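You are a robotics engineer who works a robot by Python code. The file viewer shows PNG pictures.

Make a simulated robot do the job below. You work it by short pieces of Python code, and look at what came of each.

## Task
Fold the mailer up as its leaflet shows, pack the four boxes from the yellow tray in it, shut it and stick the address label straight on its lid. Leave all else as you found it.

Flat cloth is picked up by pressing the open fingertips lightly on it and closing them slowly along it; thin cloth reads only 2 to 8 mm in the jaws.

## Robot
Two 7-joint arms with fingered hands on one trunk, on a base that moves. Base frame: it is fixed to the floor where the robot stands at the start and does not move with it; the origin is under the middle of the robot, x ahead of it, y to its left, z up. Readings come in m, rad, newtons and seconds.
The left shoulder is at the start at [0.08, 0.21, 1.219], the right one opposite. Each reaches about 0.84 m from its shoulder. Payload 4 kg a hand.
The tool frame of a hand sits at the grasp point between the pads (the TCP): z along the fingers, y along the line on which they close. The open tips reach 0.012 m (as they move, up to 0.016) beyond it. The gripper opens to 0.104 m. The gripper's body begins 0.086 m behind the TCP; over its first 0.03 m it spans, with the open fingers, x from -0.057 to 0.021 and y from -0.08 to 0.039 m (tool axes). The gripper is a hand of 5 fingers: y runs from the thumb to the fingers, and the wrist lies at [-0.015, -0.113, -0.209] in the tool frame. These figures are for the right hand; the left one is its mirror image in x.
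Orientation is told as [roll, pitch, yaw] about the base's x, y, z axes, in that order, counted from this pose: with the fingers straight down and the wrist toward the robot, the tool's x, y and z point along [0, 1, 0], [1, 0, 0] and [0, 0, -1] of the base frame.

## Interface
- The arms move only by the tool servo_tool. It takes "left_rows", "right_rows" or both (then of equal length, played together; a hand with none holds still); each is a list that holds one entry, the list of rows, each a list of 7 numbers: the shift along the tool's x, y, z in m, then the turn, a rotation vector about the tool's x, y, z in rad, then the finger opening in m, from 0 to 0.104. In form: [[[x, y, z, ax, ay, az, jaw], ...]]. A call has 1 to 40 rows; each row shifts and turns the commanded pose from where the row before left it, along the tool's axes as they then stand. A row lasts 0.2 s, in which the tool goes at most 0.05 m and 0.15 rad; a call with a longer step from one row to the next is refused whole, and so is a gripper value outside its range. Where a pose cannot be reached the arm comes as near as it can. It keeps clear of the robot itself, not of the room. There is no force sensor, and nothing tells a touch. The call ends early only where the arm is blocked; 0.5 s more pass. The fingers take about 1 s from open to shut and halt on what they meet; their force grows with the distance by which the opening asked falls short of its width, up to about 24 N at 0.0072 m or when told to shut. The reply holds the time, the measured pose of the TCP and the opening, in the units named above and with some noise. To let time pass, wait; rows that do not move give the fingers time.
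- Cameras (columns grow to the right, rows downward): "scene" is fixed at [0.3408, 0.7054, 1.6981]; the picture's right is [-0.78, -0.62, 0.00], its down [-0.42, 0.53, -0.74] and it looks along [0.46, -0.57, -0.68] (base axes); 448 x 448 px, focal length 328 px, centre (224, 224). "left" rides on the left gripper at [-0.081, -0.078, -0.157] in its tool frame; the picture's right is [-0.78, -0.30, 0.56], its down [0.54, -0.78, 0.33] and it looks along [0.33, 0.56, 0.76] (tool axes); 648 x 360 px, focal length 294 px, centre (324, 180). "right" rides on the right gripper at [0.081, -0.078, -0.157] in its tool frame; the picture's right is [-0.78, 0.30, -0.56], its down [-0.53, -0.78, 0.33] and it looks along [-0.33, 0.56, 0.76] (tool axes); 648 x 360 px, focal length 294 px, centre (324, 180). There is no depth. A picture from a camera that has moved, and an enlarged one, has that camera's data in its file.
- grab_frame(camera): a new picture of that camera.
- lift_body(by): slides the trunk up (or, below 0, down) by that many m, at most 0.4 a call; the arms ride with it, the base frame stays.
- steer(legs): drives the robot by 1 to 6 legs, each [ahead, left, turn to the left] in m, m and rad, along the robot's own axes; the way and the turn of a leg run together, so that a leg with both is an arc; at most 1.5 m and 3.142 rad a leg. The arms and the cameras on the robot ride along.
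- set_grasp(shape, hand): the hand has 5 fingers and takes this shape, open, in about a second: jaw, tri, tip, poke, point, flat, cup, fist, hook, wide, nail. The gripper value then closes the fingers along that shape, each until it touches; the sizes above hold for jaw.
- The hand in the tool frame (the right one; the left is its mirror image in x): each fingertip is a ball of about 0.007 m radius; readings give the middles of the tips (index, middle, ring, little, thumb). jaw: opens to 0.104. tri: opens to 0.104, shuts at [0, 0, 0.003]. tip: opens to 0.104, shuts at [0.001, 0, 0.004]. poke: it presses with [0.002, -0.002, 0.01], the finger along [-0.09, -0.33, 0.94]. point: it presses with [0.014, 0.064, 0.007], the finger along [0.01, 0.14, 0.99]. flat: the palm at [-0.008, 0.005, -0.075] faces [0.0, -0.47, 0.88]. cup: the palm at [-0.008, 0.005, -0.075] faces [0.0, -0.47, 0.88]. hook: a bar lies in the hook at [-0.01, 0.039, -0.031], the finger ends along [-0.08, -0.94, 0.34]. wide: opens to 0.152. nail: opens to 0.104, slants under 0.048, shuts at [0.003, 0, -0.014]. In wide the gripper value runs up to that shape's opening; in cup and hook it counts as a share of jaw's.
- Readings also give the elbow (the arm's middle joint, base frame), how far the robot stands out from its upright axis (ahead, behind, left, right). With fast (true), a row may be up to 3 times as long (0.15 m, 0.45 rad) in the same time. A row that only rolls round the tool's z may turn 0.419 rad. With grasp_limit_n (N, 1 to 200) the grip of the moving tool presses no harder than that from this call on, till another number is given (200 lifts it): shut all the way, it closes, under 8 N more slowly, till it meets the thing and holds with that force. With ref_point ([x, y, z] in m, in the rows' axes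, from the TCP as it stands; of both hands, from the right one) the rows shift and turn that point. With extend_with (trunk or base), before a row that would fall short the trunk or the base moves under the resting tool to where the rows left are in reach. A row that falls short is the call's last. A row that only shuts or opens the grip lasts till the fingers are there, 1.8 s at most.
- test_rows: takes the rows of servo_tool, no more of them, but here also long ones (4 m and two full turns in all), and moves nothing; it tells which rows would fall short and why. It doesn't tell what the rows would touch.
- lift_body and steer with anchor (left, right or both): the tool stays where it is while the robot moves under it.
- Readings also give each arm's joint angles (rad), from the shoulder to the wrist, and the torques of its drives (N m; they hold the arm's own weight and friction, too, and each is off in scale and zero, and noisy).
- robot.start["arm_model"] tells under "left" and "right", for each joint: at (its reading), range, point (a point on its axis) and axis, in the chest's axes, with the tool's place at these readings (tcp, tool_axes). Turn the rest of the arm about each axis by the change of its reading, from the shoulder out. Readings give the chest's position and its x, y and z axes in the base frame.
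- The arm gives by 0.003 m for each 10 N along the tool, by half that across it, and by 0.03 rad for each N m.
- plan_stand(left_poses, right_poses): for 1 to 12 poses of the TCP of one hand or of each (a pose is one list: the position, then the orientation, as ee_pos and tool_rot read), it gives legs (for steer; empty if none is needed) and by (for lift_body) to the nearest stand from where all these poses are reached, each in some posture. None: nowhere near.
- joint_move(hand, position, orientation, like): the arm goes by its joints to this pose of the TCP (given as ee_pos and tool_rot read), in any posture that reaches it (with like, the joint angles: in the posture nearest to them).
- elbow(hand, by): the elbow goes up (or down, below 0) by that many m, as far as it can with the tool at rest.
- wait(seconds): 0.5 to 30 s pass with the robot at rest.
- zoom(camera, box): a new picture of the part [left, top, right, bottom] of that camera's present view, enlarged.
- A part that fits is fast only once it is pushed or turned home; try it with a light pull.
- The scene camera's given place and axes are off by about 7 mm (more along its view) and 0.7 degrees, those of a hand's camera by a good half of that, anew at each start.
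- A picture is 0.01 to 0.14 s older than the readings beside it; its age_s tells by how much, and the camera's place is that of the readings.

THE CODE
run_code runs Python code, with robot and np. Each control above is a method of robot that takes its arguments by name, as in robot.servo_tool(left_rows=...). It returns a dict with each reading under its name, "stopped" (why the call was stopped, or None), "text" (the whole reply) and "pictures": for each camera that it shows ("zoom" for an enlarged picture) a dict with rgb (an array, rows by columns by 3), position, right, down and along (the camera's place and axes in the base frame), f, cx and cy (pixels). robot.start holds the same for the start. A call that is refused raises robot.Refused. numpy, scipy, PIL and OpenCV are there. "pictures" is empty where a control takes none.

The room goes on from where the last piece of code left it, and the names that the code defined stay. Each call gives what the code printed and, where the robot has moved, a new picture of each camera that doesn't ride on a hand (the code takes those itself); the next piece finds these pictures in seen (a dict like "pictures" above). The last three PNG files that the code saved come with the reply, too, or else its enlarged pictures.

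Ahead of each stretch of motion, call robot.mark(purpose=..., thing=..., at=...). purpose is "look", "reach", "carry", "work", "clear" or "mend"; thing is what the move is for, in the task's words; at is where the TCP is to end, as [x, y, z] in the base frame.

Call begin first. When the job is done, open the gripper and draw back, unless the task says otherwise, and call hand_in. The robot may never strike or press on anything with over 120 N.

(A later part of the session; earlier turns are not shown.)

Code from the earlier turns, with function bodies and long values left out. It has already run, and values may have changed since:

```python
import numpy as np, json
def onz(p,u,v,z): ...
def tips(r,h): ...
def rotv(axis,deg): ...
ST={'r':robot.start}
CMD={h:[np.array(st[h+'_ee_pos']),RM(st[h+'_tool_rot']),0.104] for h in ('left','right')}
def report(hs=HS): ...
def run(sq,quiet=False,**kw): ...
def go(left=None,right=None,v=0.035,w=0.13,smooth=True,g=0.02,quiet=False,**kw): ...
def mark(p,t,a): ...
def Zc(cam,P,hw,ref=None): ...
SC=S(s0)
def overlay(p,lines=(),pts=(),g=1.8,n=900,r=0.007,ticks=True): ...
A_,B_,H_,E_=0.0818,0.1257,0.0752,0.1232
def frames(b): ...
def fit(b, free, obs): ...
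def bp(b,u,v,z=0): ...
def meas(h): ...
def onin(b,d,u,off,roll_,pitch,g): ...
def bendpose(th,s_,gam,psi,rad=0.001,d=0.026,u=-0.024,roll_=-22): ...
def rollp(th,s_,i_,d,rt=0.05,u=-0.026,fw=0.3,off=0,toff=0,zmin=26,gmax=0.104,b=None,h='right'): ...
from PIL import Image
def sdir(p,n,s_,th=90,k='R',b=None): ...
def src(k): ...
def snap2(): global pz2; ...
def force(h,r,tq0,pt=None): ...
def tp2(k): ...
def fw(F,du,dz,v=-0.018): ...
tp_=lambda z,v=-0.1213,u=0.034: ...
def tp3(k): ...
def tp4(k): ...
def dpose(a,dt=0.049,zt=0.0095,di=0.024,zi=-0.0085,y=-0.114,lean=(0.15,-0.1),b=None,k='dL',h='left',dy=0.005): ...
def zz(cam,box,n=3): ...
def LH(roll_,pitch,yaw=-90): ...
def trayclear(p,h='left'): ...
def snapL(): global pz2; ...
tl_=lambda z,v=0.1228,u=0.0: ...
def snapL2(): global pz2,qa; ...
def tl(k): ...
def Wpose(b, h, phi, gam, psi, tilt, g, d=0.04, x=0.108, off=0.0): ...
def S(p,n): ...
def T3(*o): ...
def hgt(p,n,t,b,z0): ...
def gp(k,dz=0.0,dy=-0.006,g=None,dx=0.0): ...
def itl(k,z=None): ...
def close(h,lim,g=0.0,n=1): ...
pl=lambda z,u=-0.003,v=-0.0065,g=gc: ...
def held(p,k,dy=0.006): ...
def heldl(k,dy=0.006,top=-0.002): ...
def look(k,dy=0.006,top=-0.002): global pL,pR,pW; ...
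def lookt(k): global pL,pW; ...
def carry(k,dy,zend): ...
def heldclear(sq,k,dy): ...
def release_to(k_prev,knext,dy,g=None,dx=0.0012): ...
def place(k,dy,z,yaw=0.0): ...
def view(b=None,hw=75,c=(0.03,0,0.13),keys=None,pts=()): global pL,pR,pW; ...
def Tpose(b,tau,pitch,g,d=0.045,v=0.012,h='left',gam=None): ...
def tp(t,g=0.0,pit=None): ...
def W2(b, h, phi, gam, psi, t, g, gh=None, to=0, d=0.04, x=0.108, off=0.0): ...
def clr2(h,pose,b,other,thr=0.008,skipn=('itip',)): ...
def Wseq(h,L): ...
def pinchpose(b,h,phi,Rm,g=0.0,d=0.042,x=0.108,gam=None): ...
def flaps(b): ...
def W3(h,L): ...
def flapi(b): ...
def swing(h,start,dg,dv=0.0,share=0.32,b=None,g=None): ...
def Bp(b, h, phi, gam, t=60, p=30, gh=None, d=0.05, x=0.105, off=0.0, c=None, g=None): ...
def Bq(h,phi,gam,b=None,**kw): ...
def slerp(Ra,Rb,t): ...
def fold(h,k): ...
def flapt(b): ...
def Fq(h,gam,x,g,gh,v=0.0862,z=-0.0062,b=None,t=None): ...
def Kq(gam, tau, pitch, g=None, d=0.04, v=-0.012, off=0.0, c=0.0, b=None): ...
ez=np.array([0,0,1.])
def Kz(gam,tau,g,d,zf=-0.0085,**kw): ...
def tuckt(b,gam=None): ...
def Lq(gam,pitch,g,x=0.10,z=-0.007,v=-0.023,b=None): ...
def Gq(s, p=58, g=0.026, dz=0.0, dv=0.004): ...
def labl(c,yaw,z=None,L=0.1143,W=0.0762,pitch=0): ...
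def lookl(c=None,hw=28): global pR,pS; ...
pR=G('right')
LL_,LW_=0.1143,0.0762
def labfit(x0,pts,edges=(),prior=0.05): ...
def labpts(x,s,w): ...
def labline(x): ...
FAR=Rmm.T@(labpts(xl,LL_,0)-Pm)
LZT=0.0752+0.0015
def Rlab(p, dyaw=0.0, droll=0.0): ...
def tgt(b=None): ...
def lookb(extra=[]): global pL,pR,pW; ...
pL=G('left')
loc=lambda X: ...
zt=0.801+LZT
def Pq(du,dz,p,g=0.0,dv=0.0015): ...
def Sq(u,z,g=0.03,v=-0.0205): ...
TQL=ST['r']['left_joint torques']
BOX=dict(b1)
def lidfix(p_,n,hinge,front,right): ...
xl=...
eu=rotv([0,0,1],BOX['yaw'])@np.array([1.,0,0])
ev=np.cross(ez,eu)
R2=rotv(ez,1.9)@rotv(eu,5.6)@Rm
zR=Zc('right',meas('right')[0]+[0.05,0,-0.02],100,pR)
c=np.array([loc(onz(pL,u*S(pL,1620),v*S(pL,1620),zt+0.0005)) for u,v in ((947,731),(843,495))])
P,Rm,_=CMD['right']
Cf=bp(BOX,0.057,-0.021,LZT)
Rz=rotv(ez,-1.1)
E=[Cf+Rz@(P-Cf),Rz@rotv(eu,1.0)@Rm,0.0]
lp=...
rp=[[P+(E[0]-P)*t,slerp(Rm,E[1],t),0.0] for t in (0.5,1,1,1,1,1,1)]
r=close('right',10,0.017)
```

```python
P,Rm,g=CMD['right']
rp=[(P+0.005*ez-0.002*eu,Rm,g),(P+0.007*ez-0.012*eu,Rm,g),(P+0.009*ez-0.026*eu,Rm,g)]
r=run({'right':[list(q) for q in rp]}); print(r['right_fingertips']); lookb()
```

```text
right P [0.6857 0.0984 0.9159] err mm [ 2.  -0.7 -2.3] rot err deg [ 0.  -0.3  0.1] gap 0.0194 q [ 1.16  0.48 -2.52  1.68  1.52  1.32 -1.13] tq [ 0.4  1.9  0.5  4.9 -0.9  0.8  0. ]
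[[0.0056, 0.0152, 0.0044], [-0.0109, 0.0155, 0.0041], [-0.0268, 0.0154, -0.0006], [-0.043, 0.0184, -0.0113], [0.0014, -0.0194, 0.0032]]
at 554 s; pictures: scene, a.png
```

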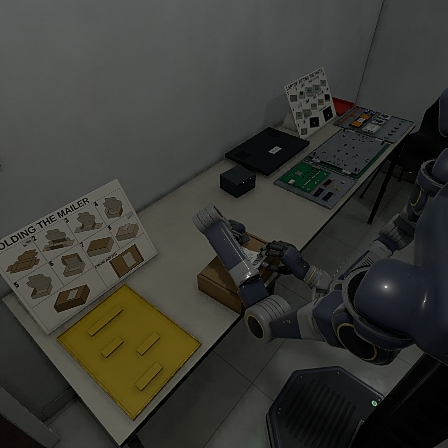

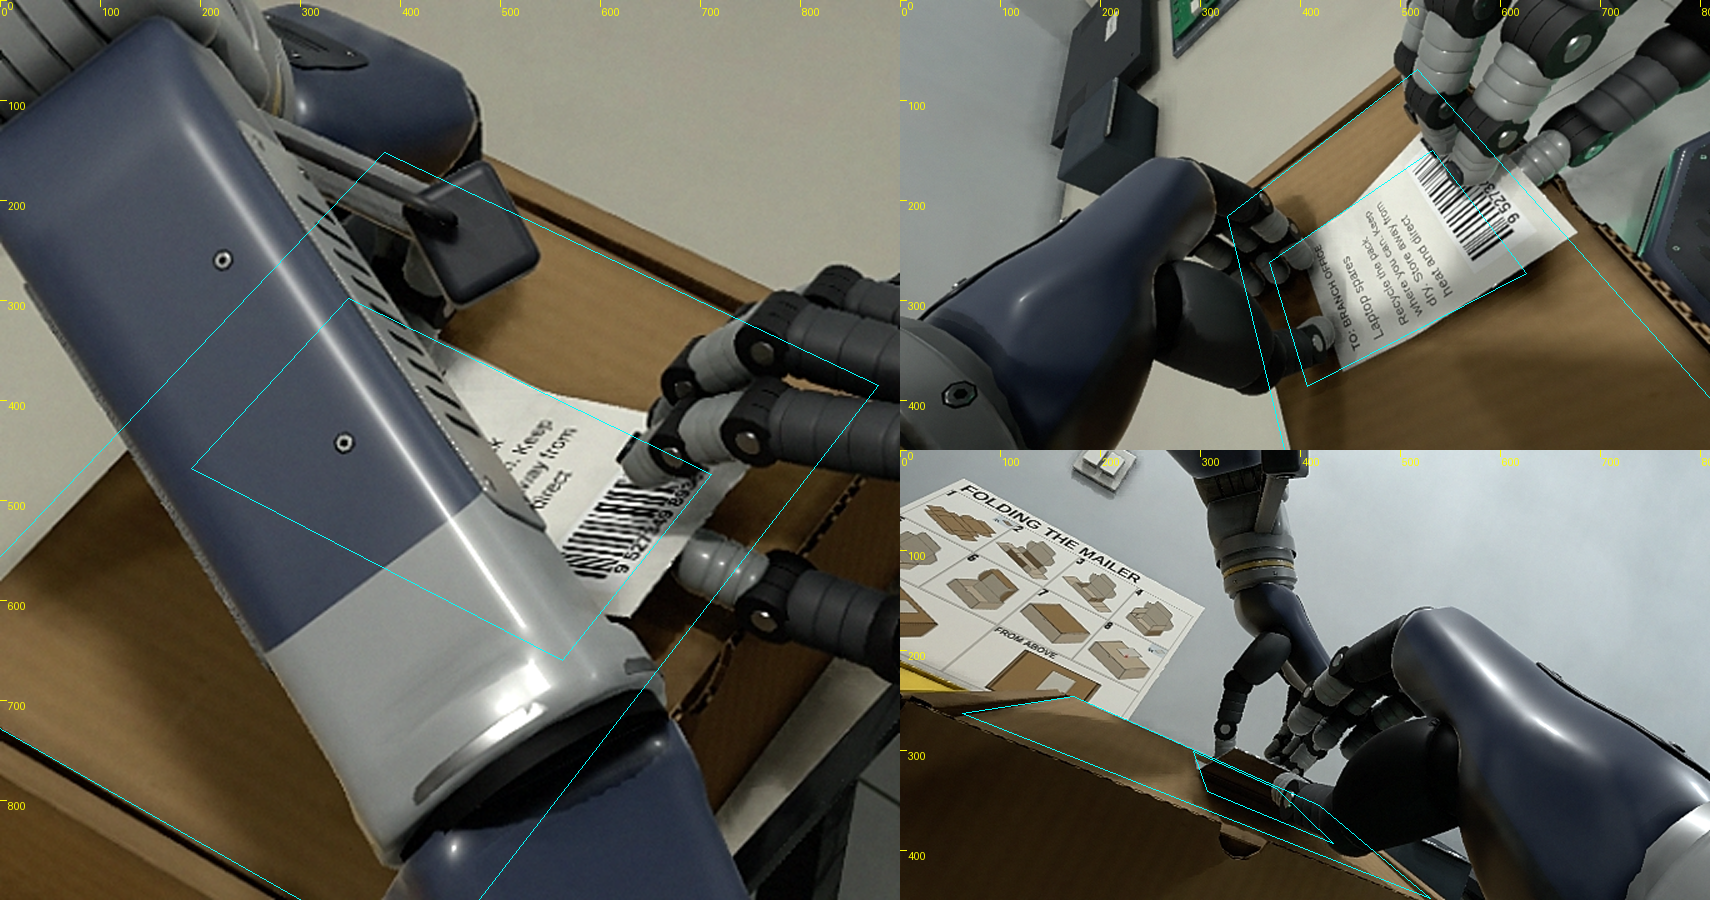

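```python
th=tips(ST['r'],'right')[4]
zR=Zc('right',th+[0.012,0,0.004],54,pR); zL=Zc('left',th+[0.004,0,0.004],54,pL); zS=Zc('scene',th,12,SC)
Image.fromarray(overlay(zR,[],[th],n=1620,g=4.0)).save('a.png'); Image.fromarray(overlay(zL,[],[th],n=1620,g=2.2)).save('b.png')
pW=Zc('scene',bp(BOX,-0.01,-0.0,0.06),52,SC); Image.fromarray(np.hstack([overlay(zS,[],[th],n=890,g=2.4),overlay(pW,[],[],n=890,g=2.4)])).save('c.png')
r=ST['r']; report(); print(force('right',r,[-0.1,1.4,1.0,4.6,-0.8,0.6,0.]),force('left',r,TQL)); print(r['text'][:1500])
```

```text
left P [0.7923 0.0991 0.8886] err mm [-3.1 -2.8  4.1] rot err deg [-0.2  0.2 -0.2] gap 0.0303 q [-0.16  0.77 -0.16  1.12  0.71 -1.59 -1.08] tq [ 2.   9.  -0.1  3.1 -0.8  0.5 -0.3]
right P [0.6857 0.0984 0.9159] err mm [ 2.  -0.7 -2.3] rot err deg [ 0.  -0.3  0.1] gap 0.0194 q [ 1.16  0.48 -2.52  1.68  1.52  1.32 -1.13] tq [ 0.4  1.9  0.5  4.9 -0.9  0.8  0. ]
(array([ 4. ,  2.9, -0.6]), array([0.2978])) (array([-2.6, -1.3, 10.1]), array([0.3615]))
clock: 553.0
left_ee_pos: [0.7923, 0.0991, 0.8886]
left_tool_rot: [-0.004, -0.004, -1.499]
left_finger_gap: 0.0303
left_shape: wide
left_fingertips: [[-0.0061, 0.0202, 0.0042], [0.0106, 0.0221, 0.0036], [0.028, 0.0222, 0.0013], [0.0422, 0.0236, -0.0128], [-0.0017, -0.0213, 0.0029]]
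left_joint angles: [-0.162, 0.771, -0.162, 1.115, 0.712, -1.593, -1.079]
left_joint torques: [2.04, 8.97, -0.11, 3.11, -0.76, 0.51, -0.34]
left_elbow: [0.5344, 0.3069, 0.9892]
right_ee_pos: [0.6857, 0.0984, 0.9159]
right_tool_rot: [0.189, -1.155, -0.043]
right_finger_gap: 0.0194
right_shape: jaw
right_fingertips: [[0.0056, 0.0152, 0.0044], [-0.0109, 0.0155, 0.0041], [-0.0268, 0.0154, -0.0006], [-0.043, 0.0184, -0.0113], [0.0014, -0.0194, 0.0032]]
right_joint angles: [1.155, 0.482, -2.524, 1.681, 1.52, 1.319, -1.126]
right_joint torques: [0.41, 1.9, 0.5, 4.94, -0.92, 0.78, 0.01]
right_elbow: [0.3859, -0.2291, 0.9607]
right joints allow a turn about the tool's z of: [3.665, -2.269]
trunk travel left (down, up): [-0.593, 0.247]
robot x, y, heading: [0.2593, 0.1264, -0.005]
stands out: [0.598, 0.27, 0.284, 0.42]
chest position: [0.2616, 0.1231, 1.2176]
chest axes: [[1.0, -0.0033, -0.0018], [0.0033, 1.0, 0.0004], [0.0018, -0.0005, 1.0]]
at 560 s; pictures: a.png, b.png, c.png
```

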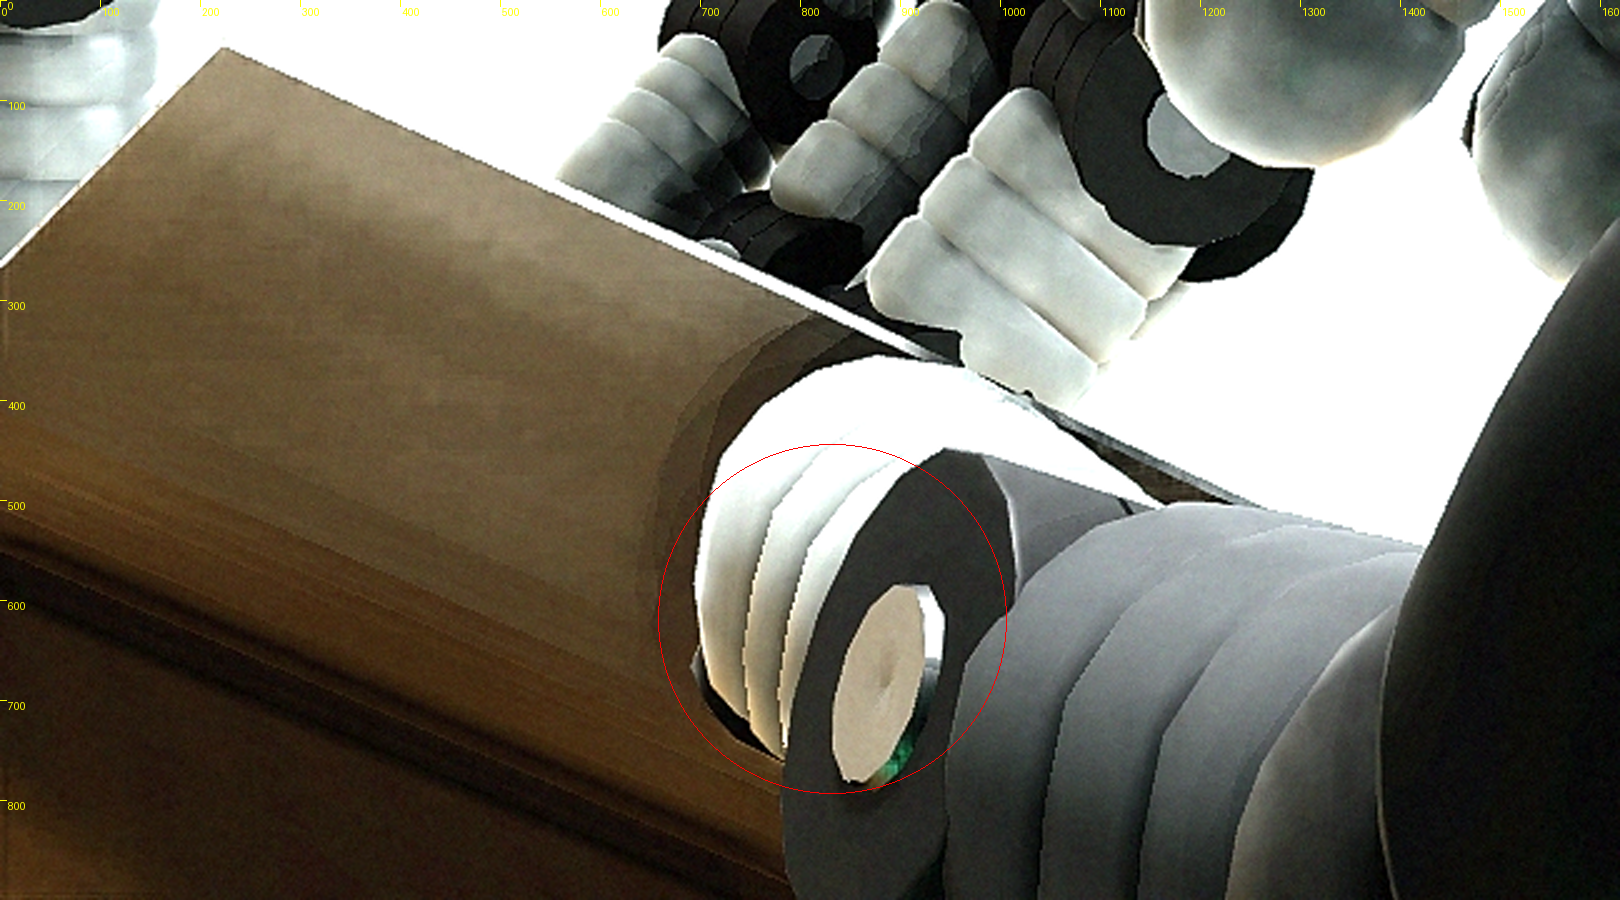

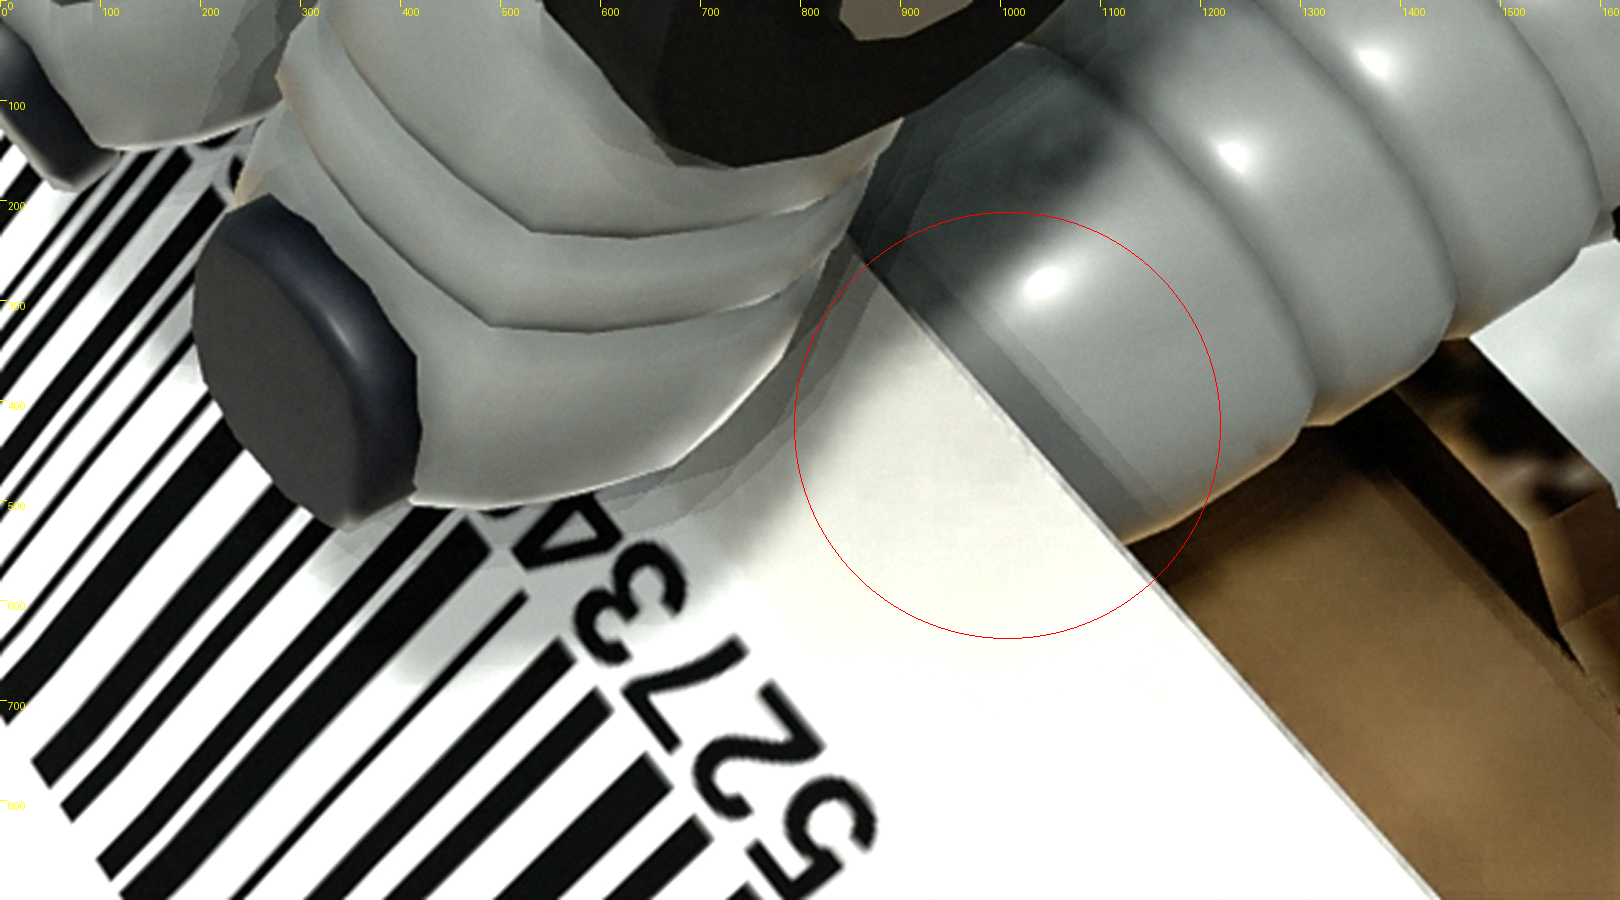

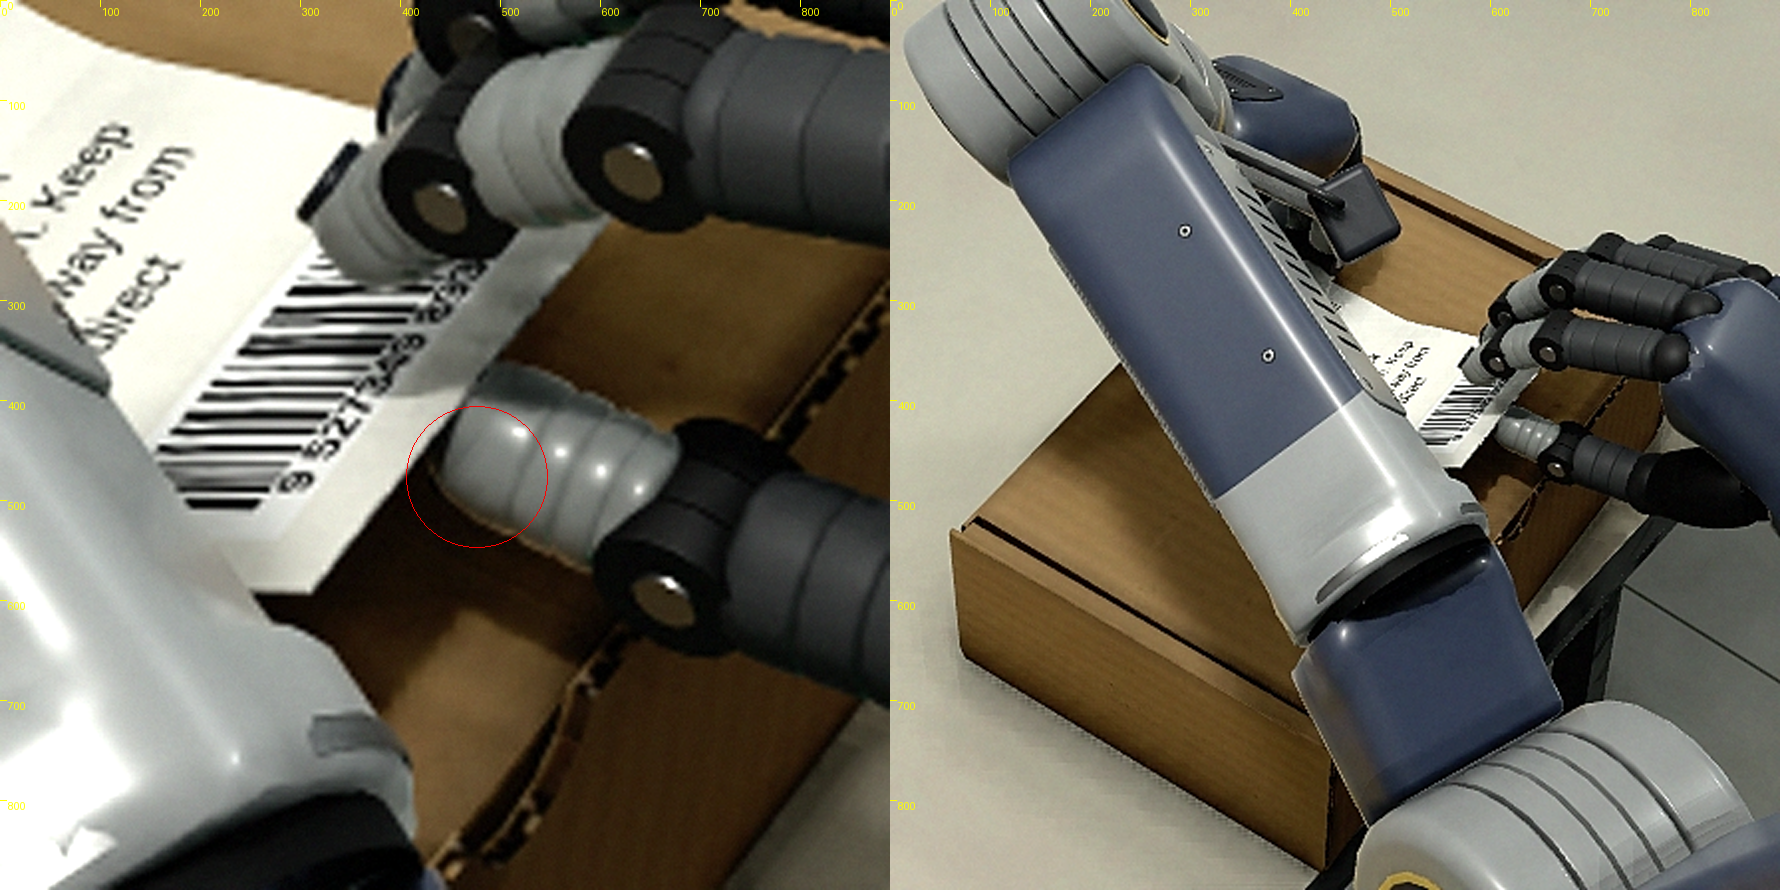

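```python
print(BOX)
print(CMD)
lookb()
```

```text
{'x': 0.7534831742265209, 'y': 0.11931120831494067, 'yaw': 4.243066256398504, 'z': 0.801, 'tilt': 0, 'roll': 0, 'F': 90, 'Bk': 90.3, 'lid': 90.21100028315811, 'tuck': 90, 'dL': 88.07903212899359, 'dR': 88.63524167121187, 'eFL': 84.70268296901166, 'eFR': 88, 'eBL': 85, 'eBR': 88, 'oL': 89.5, 'oR': 89.5, 'sL': 95, 'sR': 93, 'iL': 85, 'iR': 87}
{'left': [array([0.7954, 0.1019, 0.8845]), array([[ 0.9972,  0.0754,  0.    ],
       [ 0.0754, -0.9972,  0.    ],
       [ 0.    ,  0.    , -1.    ]]), 0.03], 'right': [array([0.6837, 0.0991, 0.9182]), array([[-0.1282,  0.4079,  0.904 ],
       [ 0.9888, -0.0174,  0.1481],
       [ 0.0761,  0.9128, -0.4012]]), 0.017]}
at 564 s; pictures: a.png
```

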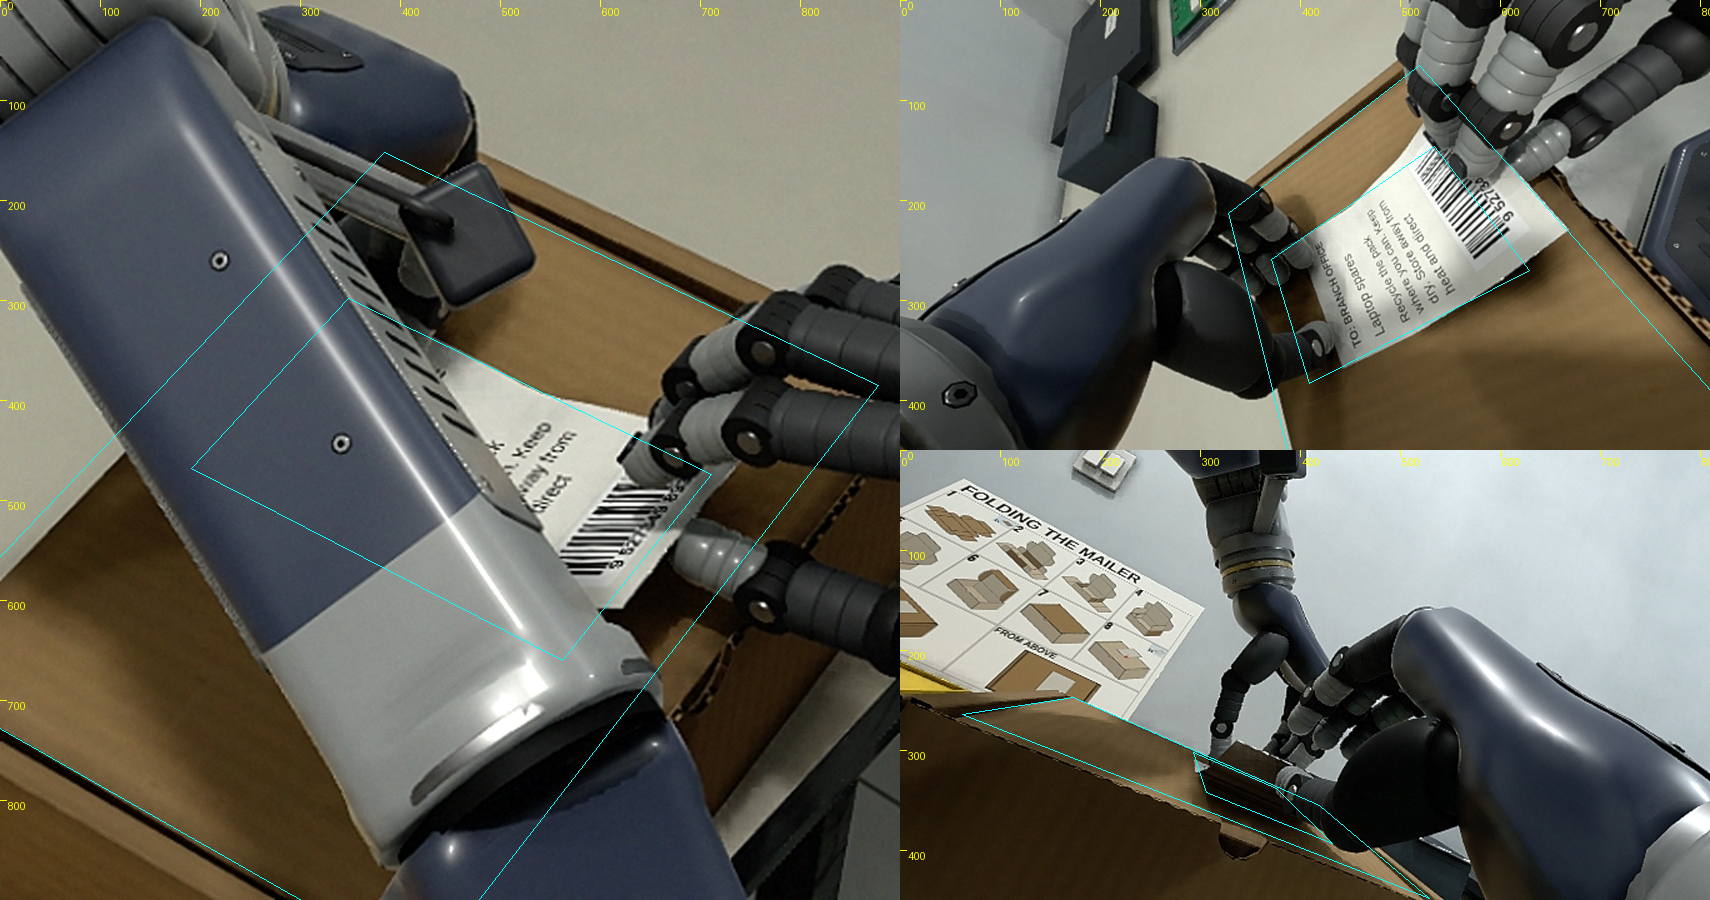

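```python
r=ST['r']
tR=tips(r,'right'); tL=tips(r,'left')
print(tR,tL)
print(r['text'])
```

```text
[[0.6951 0.1043 0.9285]
 [0.6971 0.088  0.9276]
 [0.6948 0.0715 0.9282]
 [0.6885 0.0539 0.934 ]
 [0.6806 0.1006 0.897 ]] [[0.7876 0.0785 0.8845]
 [0.8044 0.0778 0.885 ]
 [0.8218 0.079  0.8873]
 [0.8361 0.0786 0.9013]
 [0.7891 0.1202 0.8856]]
clock: 553.0
left_ee_pos: [0.7923, 0.0991, 0.8886]
left_tool_rot: [-0.004, -0.004, -1.499]
left_finger_gap: 0.0303
left_shape: wide
left_fingertips: [[-0.0061, 0.0202, 0.0042], [0.0106, 0.0221, 0.0036], [0.028, 0.0222, 0.0013], [0.0422, 0.0236, -0.0128], [-0.0017, -0.0213, 0.0029]]
left_joint angles: [-0.162, 0.771, -0.162, 1.115, 0.712, -1.593, -1.079]
left_joint torques: [2.04, 8.97, -0.11, 3.11, -0.76, 0.51, -0.34]
left_elbow: [0.5344, 0.3069, 0.9892]
right_ee_pos: [0.6857, 0.0984, 0.9159]
right_tool_rot: [0.189, -1.155, -0.043]
right_finger_gap: 0.0194
right_shape: jaw
right_fingertips: [[0.0056, 0.0152, 0.0044], [-0.0109, 0.0155, 0.0041], [-0.0268, 0.0154, -0.0006], [-0.043, 0.0184, -0.0113], [0.0014, -0.0194, 0.0032]]
right_joint angles: [1.155, 0.482, -2.524, 1.681, 1.52, 1.319, -1.126]
right_joint torques: [0.41, 1.9, 0.5, 4.94, -0.92, 0.78, 0.01]
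right_elbow: [0.3859, -0.2291, 0.9607]
right joints allow a turn about the tool's z of: [3.665, -2.269]
trunk travel left (down, up): [-0.593, 0.247]
robot x, y, heading: [0.2593, 0.1264, -0.005]
stands out: [0.598, 0.27, 0.284, 0.42]
chest position: [0.2616, 0.1231, 1.2176]
chest axes: [[1.0, -0.0033, -0.0018], [0.0033, 1.0, 0.0004], [0.0018, -0.0005, 1.0]]
at 564 s; pictures: none, as the robot has not moved
```

```python
th=tR[4]
z1=Zc('right',th+np.array([0.02,0,0.0]),90); z2=Zc('left',th+np.array([0.01,0,0.0]),80); z3=Zc('scene',th,18,SC)
Image.fromarray(overlay(z1,[],[],n=1400,g=2.2)).save('a.png')
Image.fromarray(overlay(z2,[],[],n=1400,g=1.3)).save('b.png')
Image.fromarray(overlay(z3,[],[],n=900,g=1.6)).save('c.png')
```

```text
at 569 s; pictures: a.png, b.png, c.png
```

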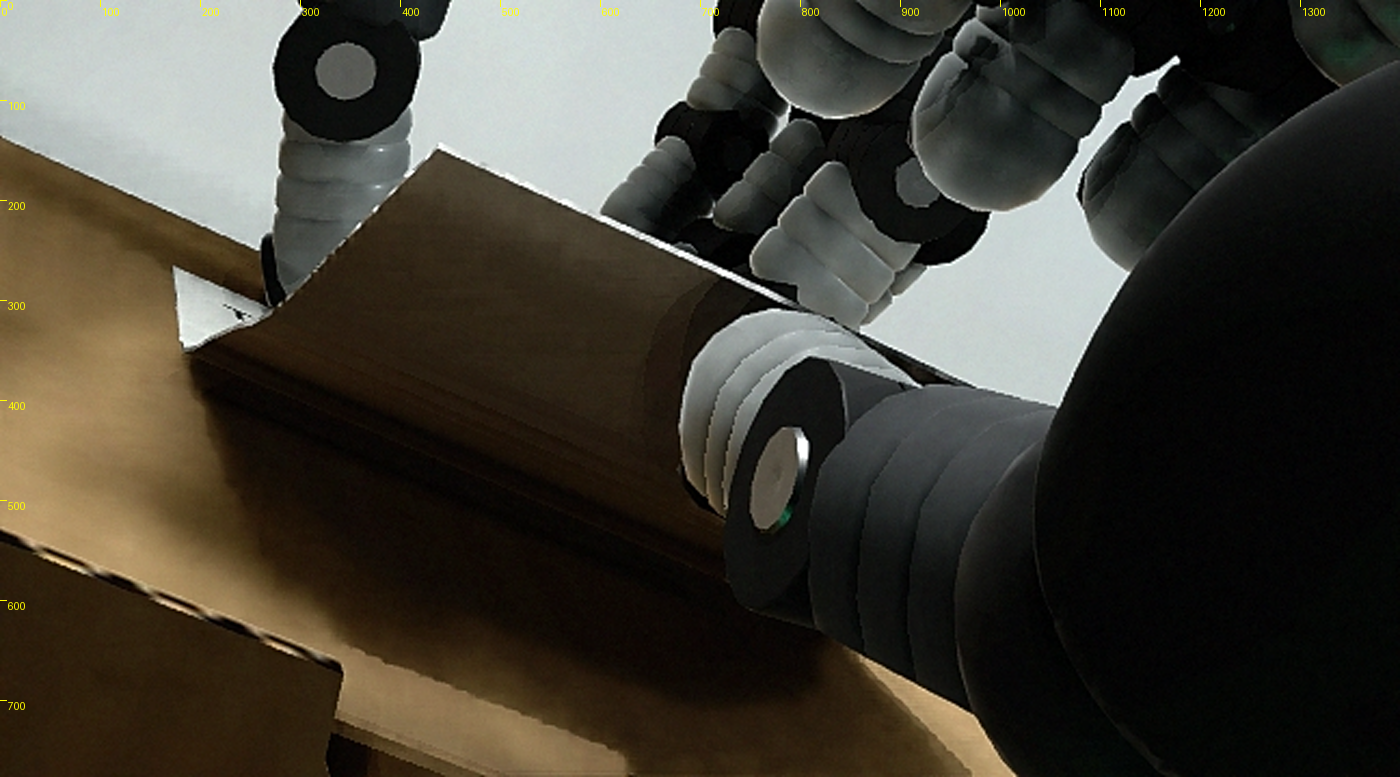

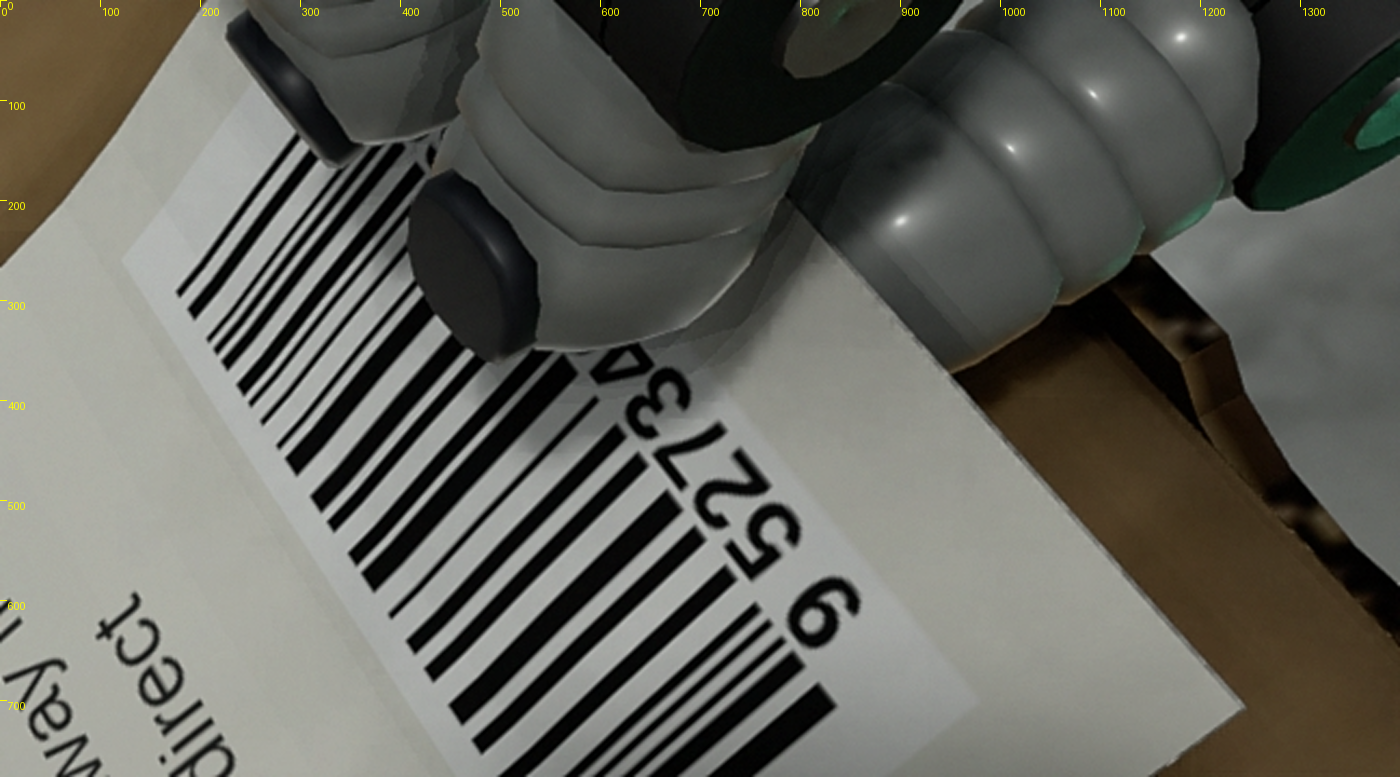

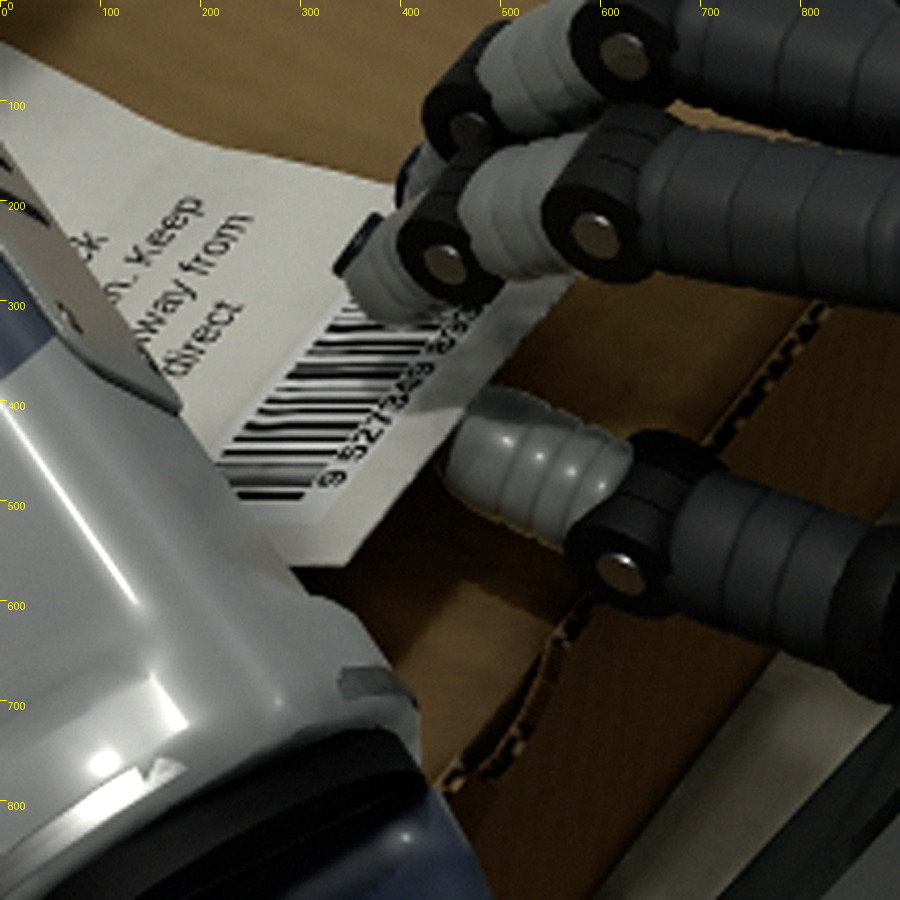

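```python
zR=Zc('right',th+[0.04,0,-0.01],100,pR); pW=Zc('scene',bp(BOX,-0.01,-0.0,0.06),52,SC)
Image.fromarray(overlay(pL,[],[],n=1620,g=1.6)).save('a.png'); Image.fromarray(overlay(zR,[],[],n=1620,g=3.0)).save('b.png'); Image.fromarray(overlay(pW,[],[],n=1300,g=2.2)).save('c.png')
```

```text
at 573 s; pictures: a.png, b.png, c.png
```

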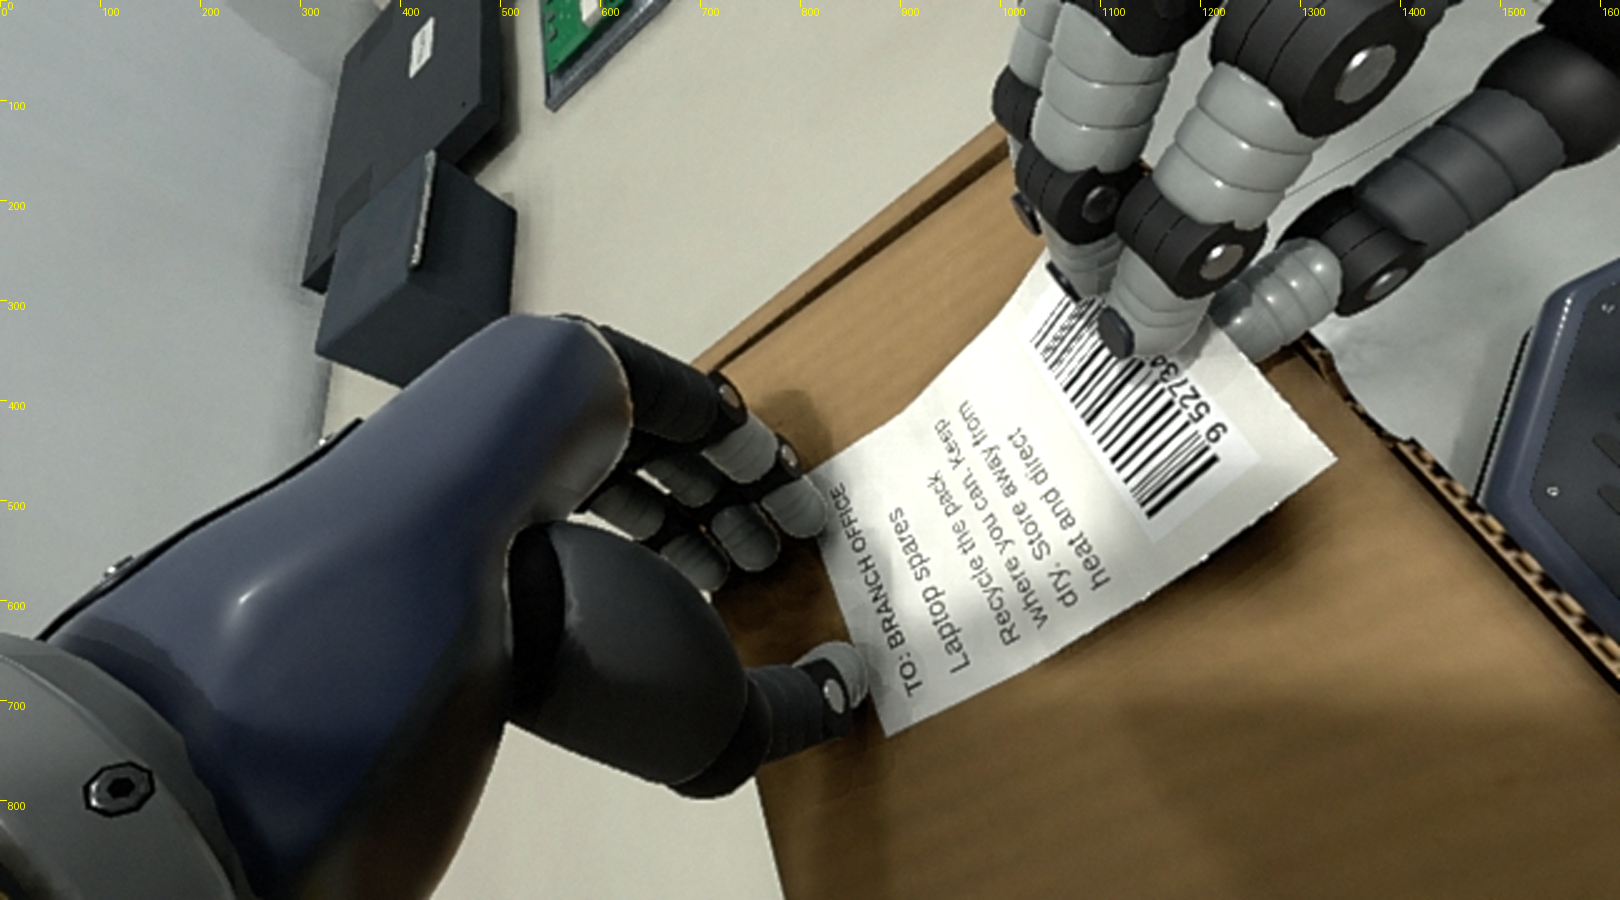

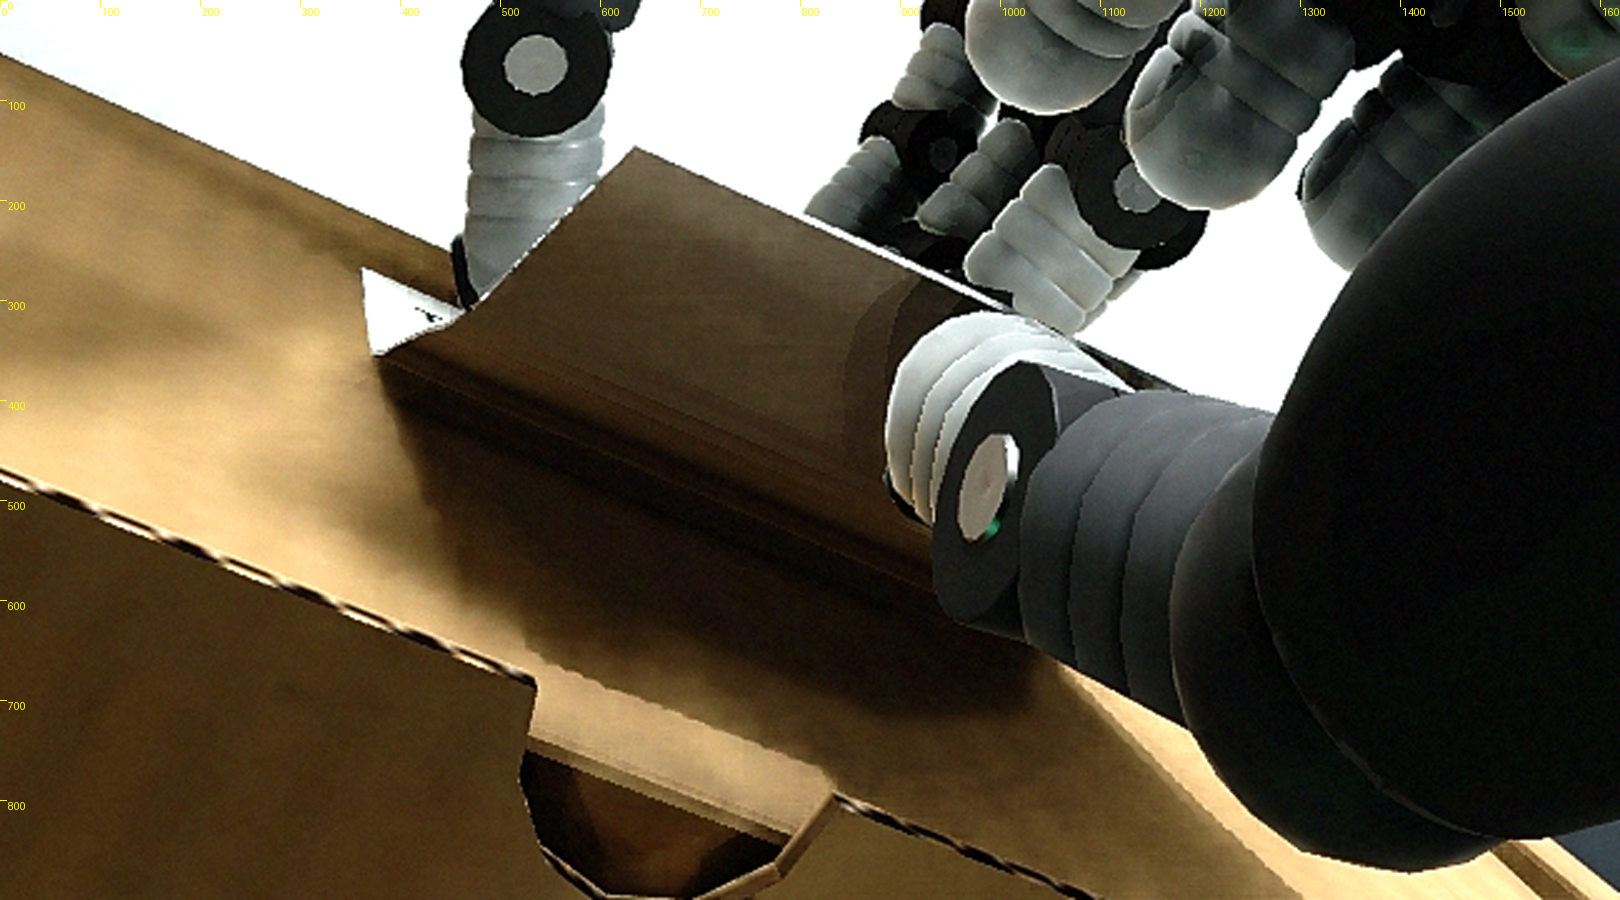

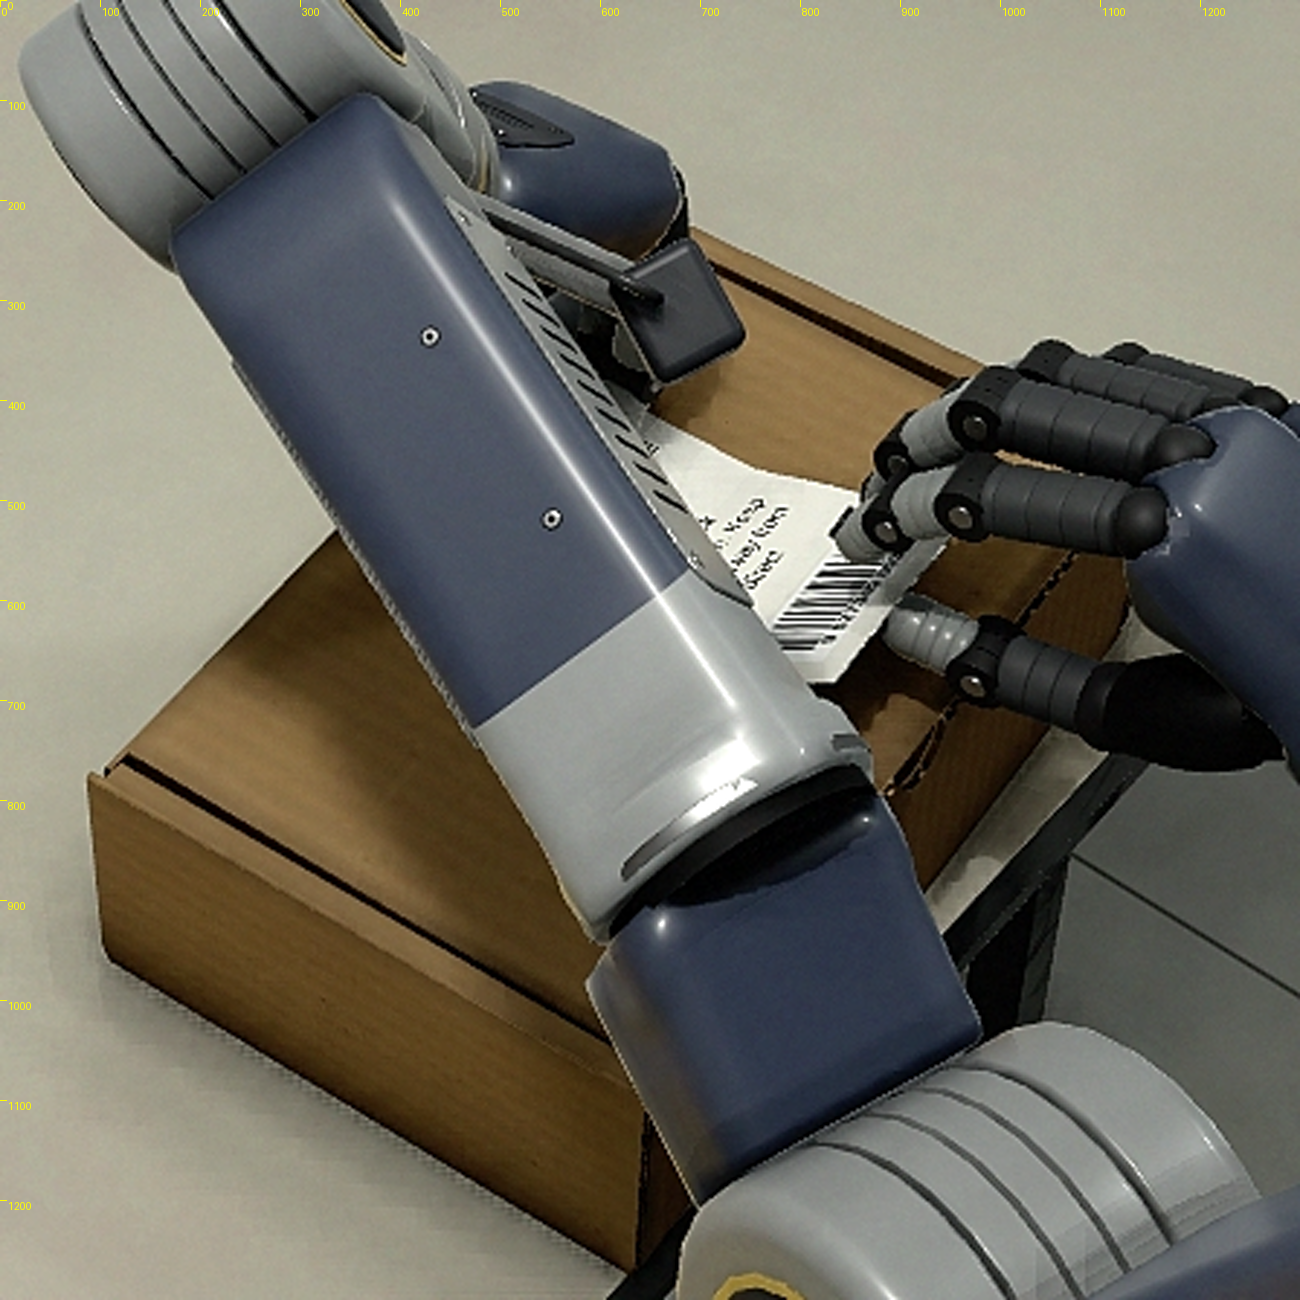

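```python
obs=[(pW,1300,105,955,'base',A_,B_),(pW,1300,637,1272,'base',-A_,B_),(pW,1300,88,773,'oL',0.0757,-0.0827),(pW,1300,126,755,'lid',0,0.1146)]
b1=fit(BOX,['x','y','yaw'],obs)
xl_old=xl.copy()
Bold=dict(BOX); BOX=dict(b1); Bf=np.linalg.inv(frames(BOX)['base'])
print(lidfix(pL,1620,((760,780),(786,899)),((1425,472),(1619,672),(1300,348)),((722,380),(1000,170))))
x0=np.r_[0.68,0.1,0.904,4,30,0,-20,-10,0]
xl=labfit(x0,[(zR,1620,635,148,0,1),(zR,1620,363,268,LL_,1),(pW,1300,835,682,0,1),(pL,1620,888,738,LL_,1),(pL,1620,810,466,LL_,-1),(pL,1620,1338,459,0,1)],[(zR,1620,900,255,(0,1),(0,-1)),(zR,1620,1180,388,(0,1),(0,-1)),(zR,1620,540,240,(0,1),(LL_/3,1)),(zR,1620,410,340,(LL_/3,1),(LL_*2/3,1)),(pL,1620,1252,362,(0,1),(0,-1)),(pL,1620,1025,280,(0,-1),(LL_/3,-1)),(pL,1620,1130,608,(LL_/3,1),(LL_*2/3,1)),(pL,1620,950,365,(LL_/3,-1),(LL_*2/3,-1)),(pW,1300,900,597,(0,1),(0,-1)),(pW,1300,820,485,(0,-1),(LL_/3,-1))])
print([loc(labpts(xl,s,w*LW_/2)).tolist() for s,w in ((0,1),(0,-1),(LL_,1),(LL_,-1))],[loc(t).tolist() for t in tR],[loc(t).tolist() for t in tL])
print([loc(labpts(xl,s,0)).tolist() for s in (0,LL_/3,2*LL_/3,LL_)])
R1=rotv([0,0,1],xl[3])@rotv([0,1,0],xl[4])@rotv([1,0,0],xl[5]); print('thumb in strip frame',(R1.T@(tR[4]-xl[:3])).round(4))
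# before (pinched)
print(xl_old, 'FAR',FAR)
Image.fromarray(np.vstack([overlay(zR,labline(xl),[tR[4]],n=1296,g=3.0),overlay(pL,labline(xl),[tR[4]],n=1296,g=1.6)])).save('a.png')
```

```text
{'x': 0.7484, 'y': 0.1185, 'yaw': 3.9975} res mm [1.6 1.  1.  1.5]
(array([[0.0805, 0.0143],
       [0.0819, 0.0422]]), array([[-0.0821,  0.0203],
       [-0.0822,  0.0598],
       [-0.0814, -0.0132]]), array([[ 0.054 , -0.111 ],
       [-0.0571, -0.1087]]))
[  0.6823   0.0954   0.908    2.6205  27.9064  -0.4382  -1.8742 -31.4205   0.    ] res 2.59
[[-0.0668, 0.0197, 0.1067], [-0.0684, -0.0565, 0.1072], [0.039, 0.0173, 0.0757], [0.0374, -0.0589, 0.0763]] [[-0.0542, -0.0104, 0.1275], [-0.0533, -0.0268, 0.1266], [-0.0567, -0.0431, 0.1272], [-0.0643, -0.0602, 0.133], [-0.0689, -0.0131, 0.096]] [[0.0363, -0.0426, 0.0835], [0.053, -0.0445, 0.084], [0.0705, -0.0445, 0.0863], [0.0847, -0.0458, 0.1003], [0.0407, -0.0011, 0.0846]]
[[-0.0676, -0.0184, 0.107], [-0.034, -0.0192, 0.0892], [0.0003, -0.02, 0.0724], [0.0382, -0.0208, 0.076]]
thumb in strip frame [ 0.0039  0.0054 -0.0103]
[  0.6888   0.0977   0.9125  -1.4383  26.9131  -6.2645 -18.2619   6.4689   0.    ] FAR [-0.0029 -0.0304  0.1011]
at 573 s; pictures: a.png
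```

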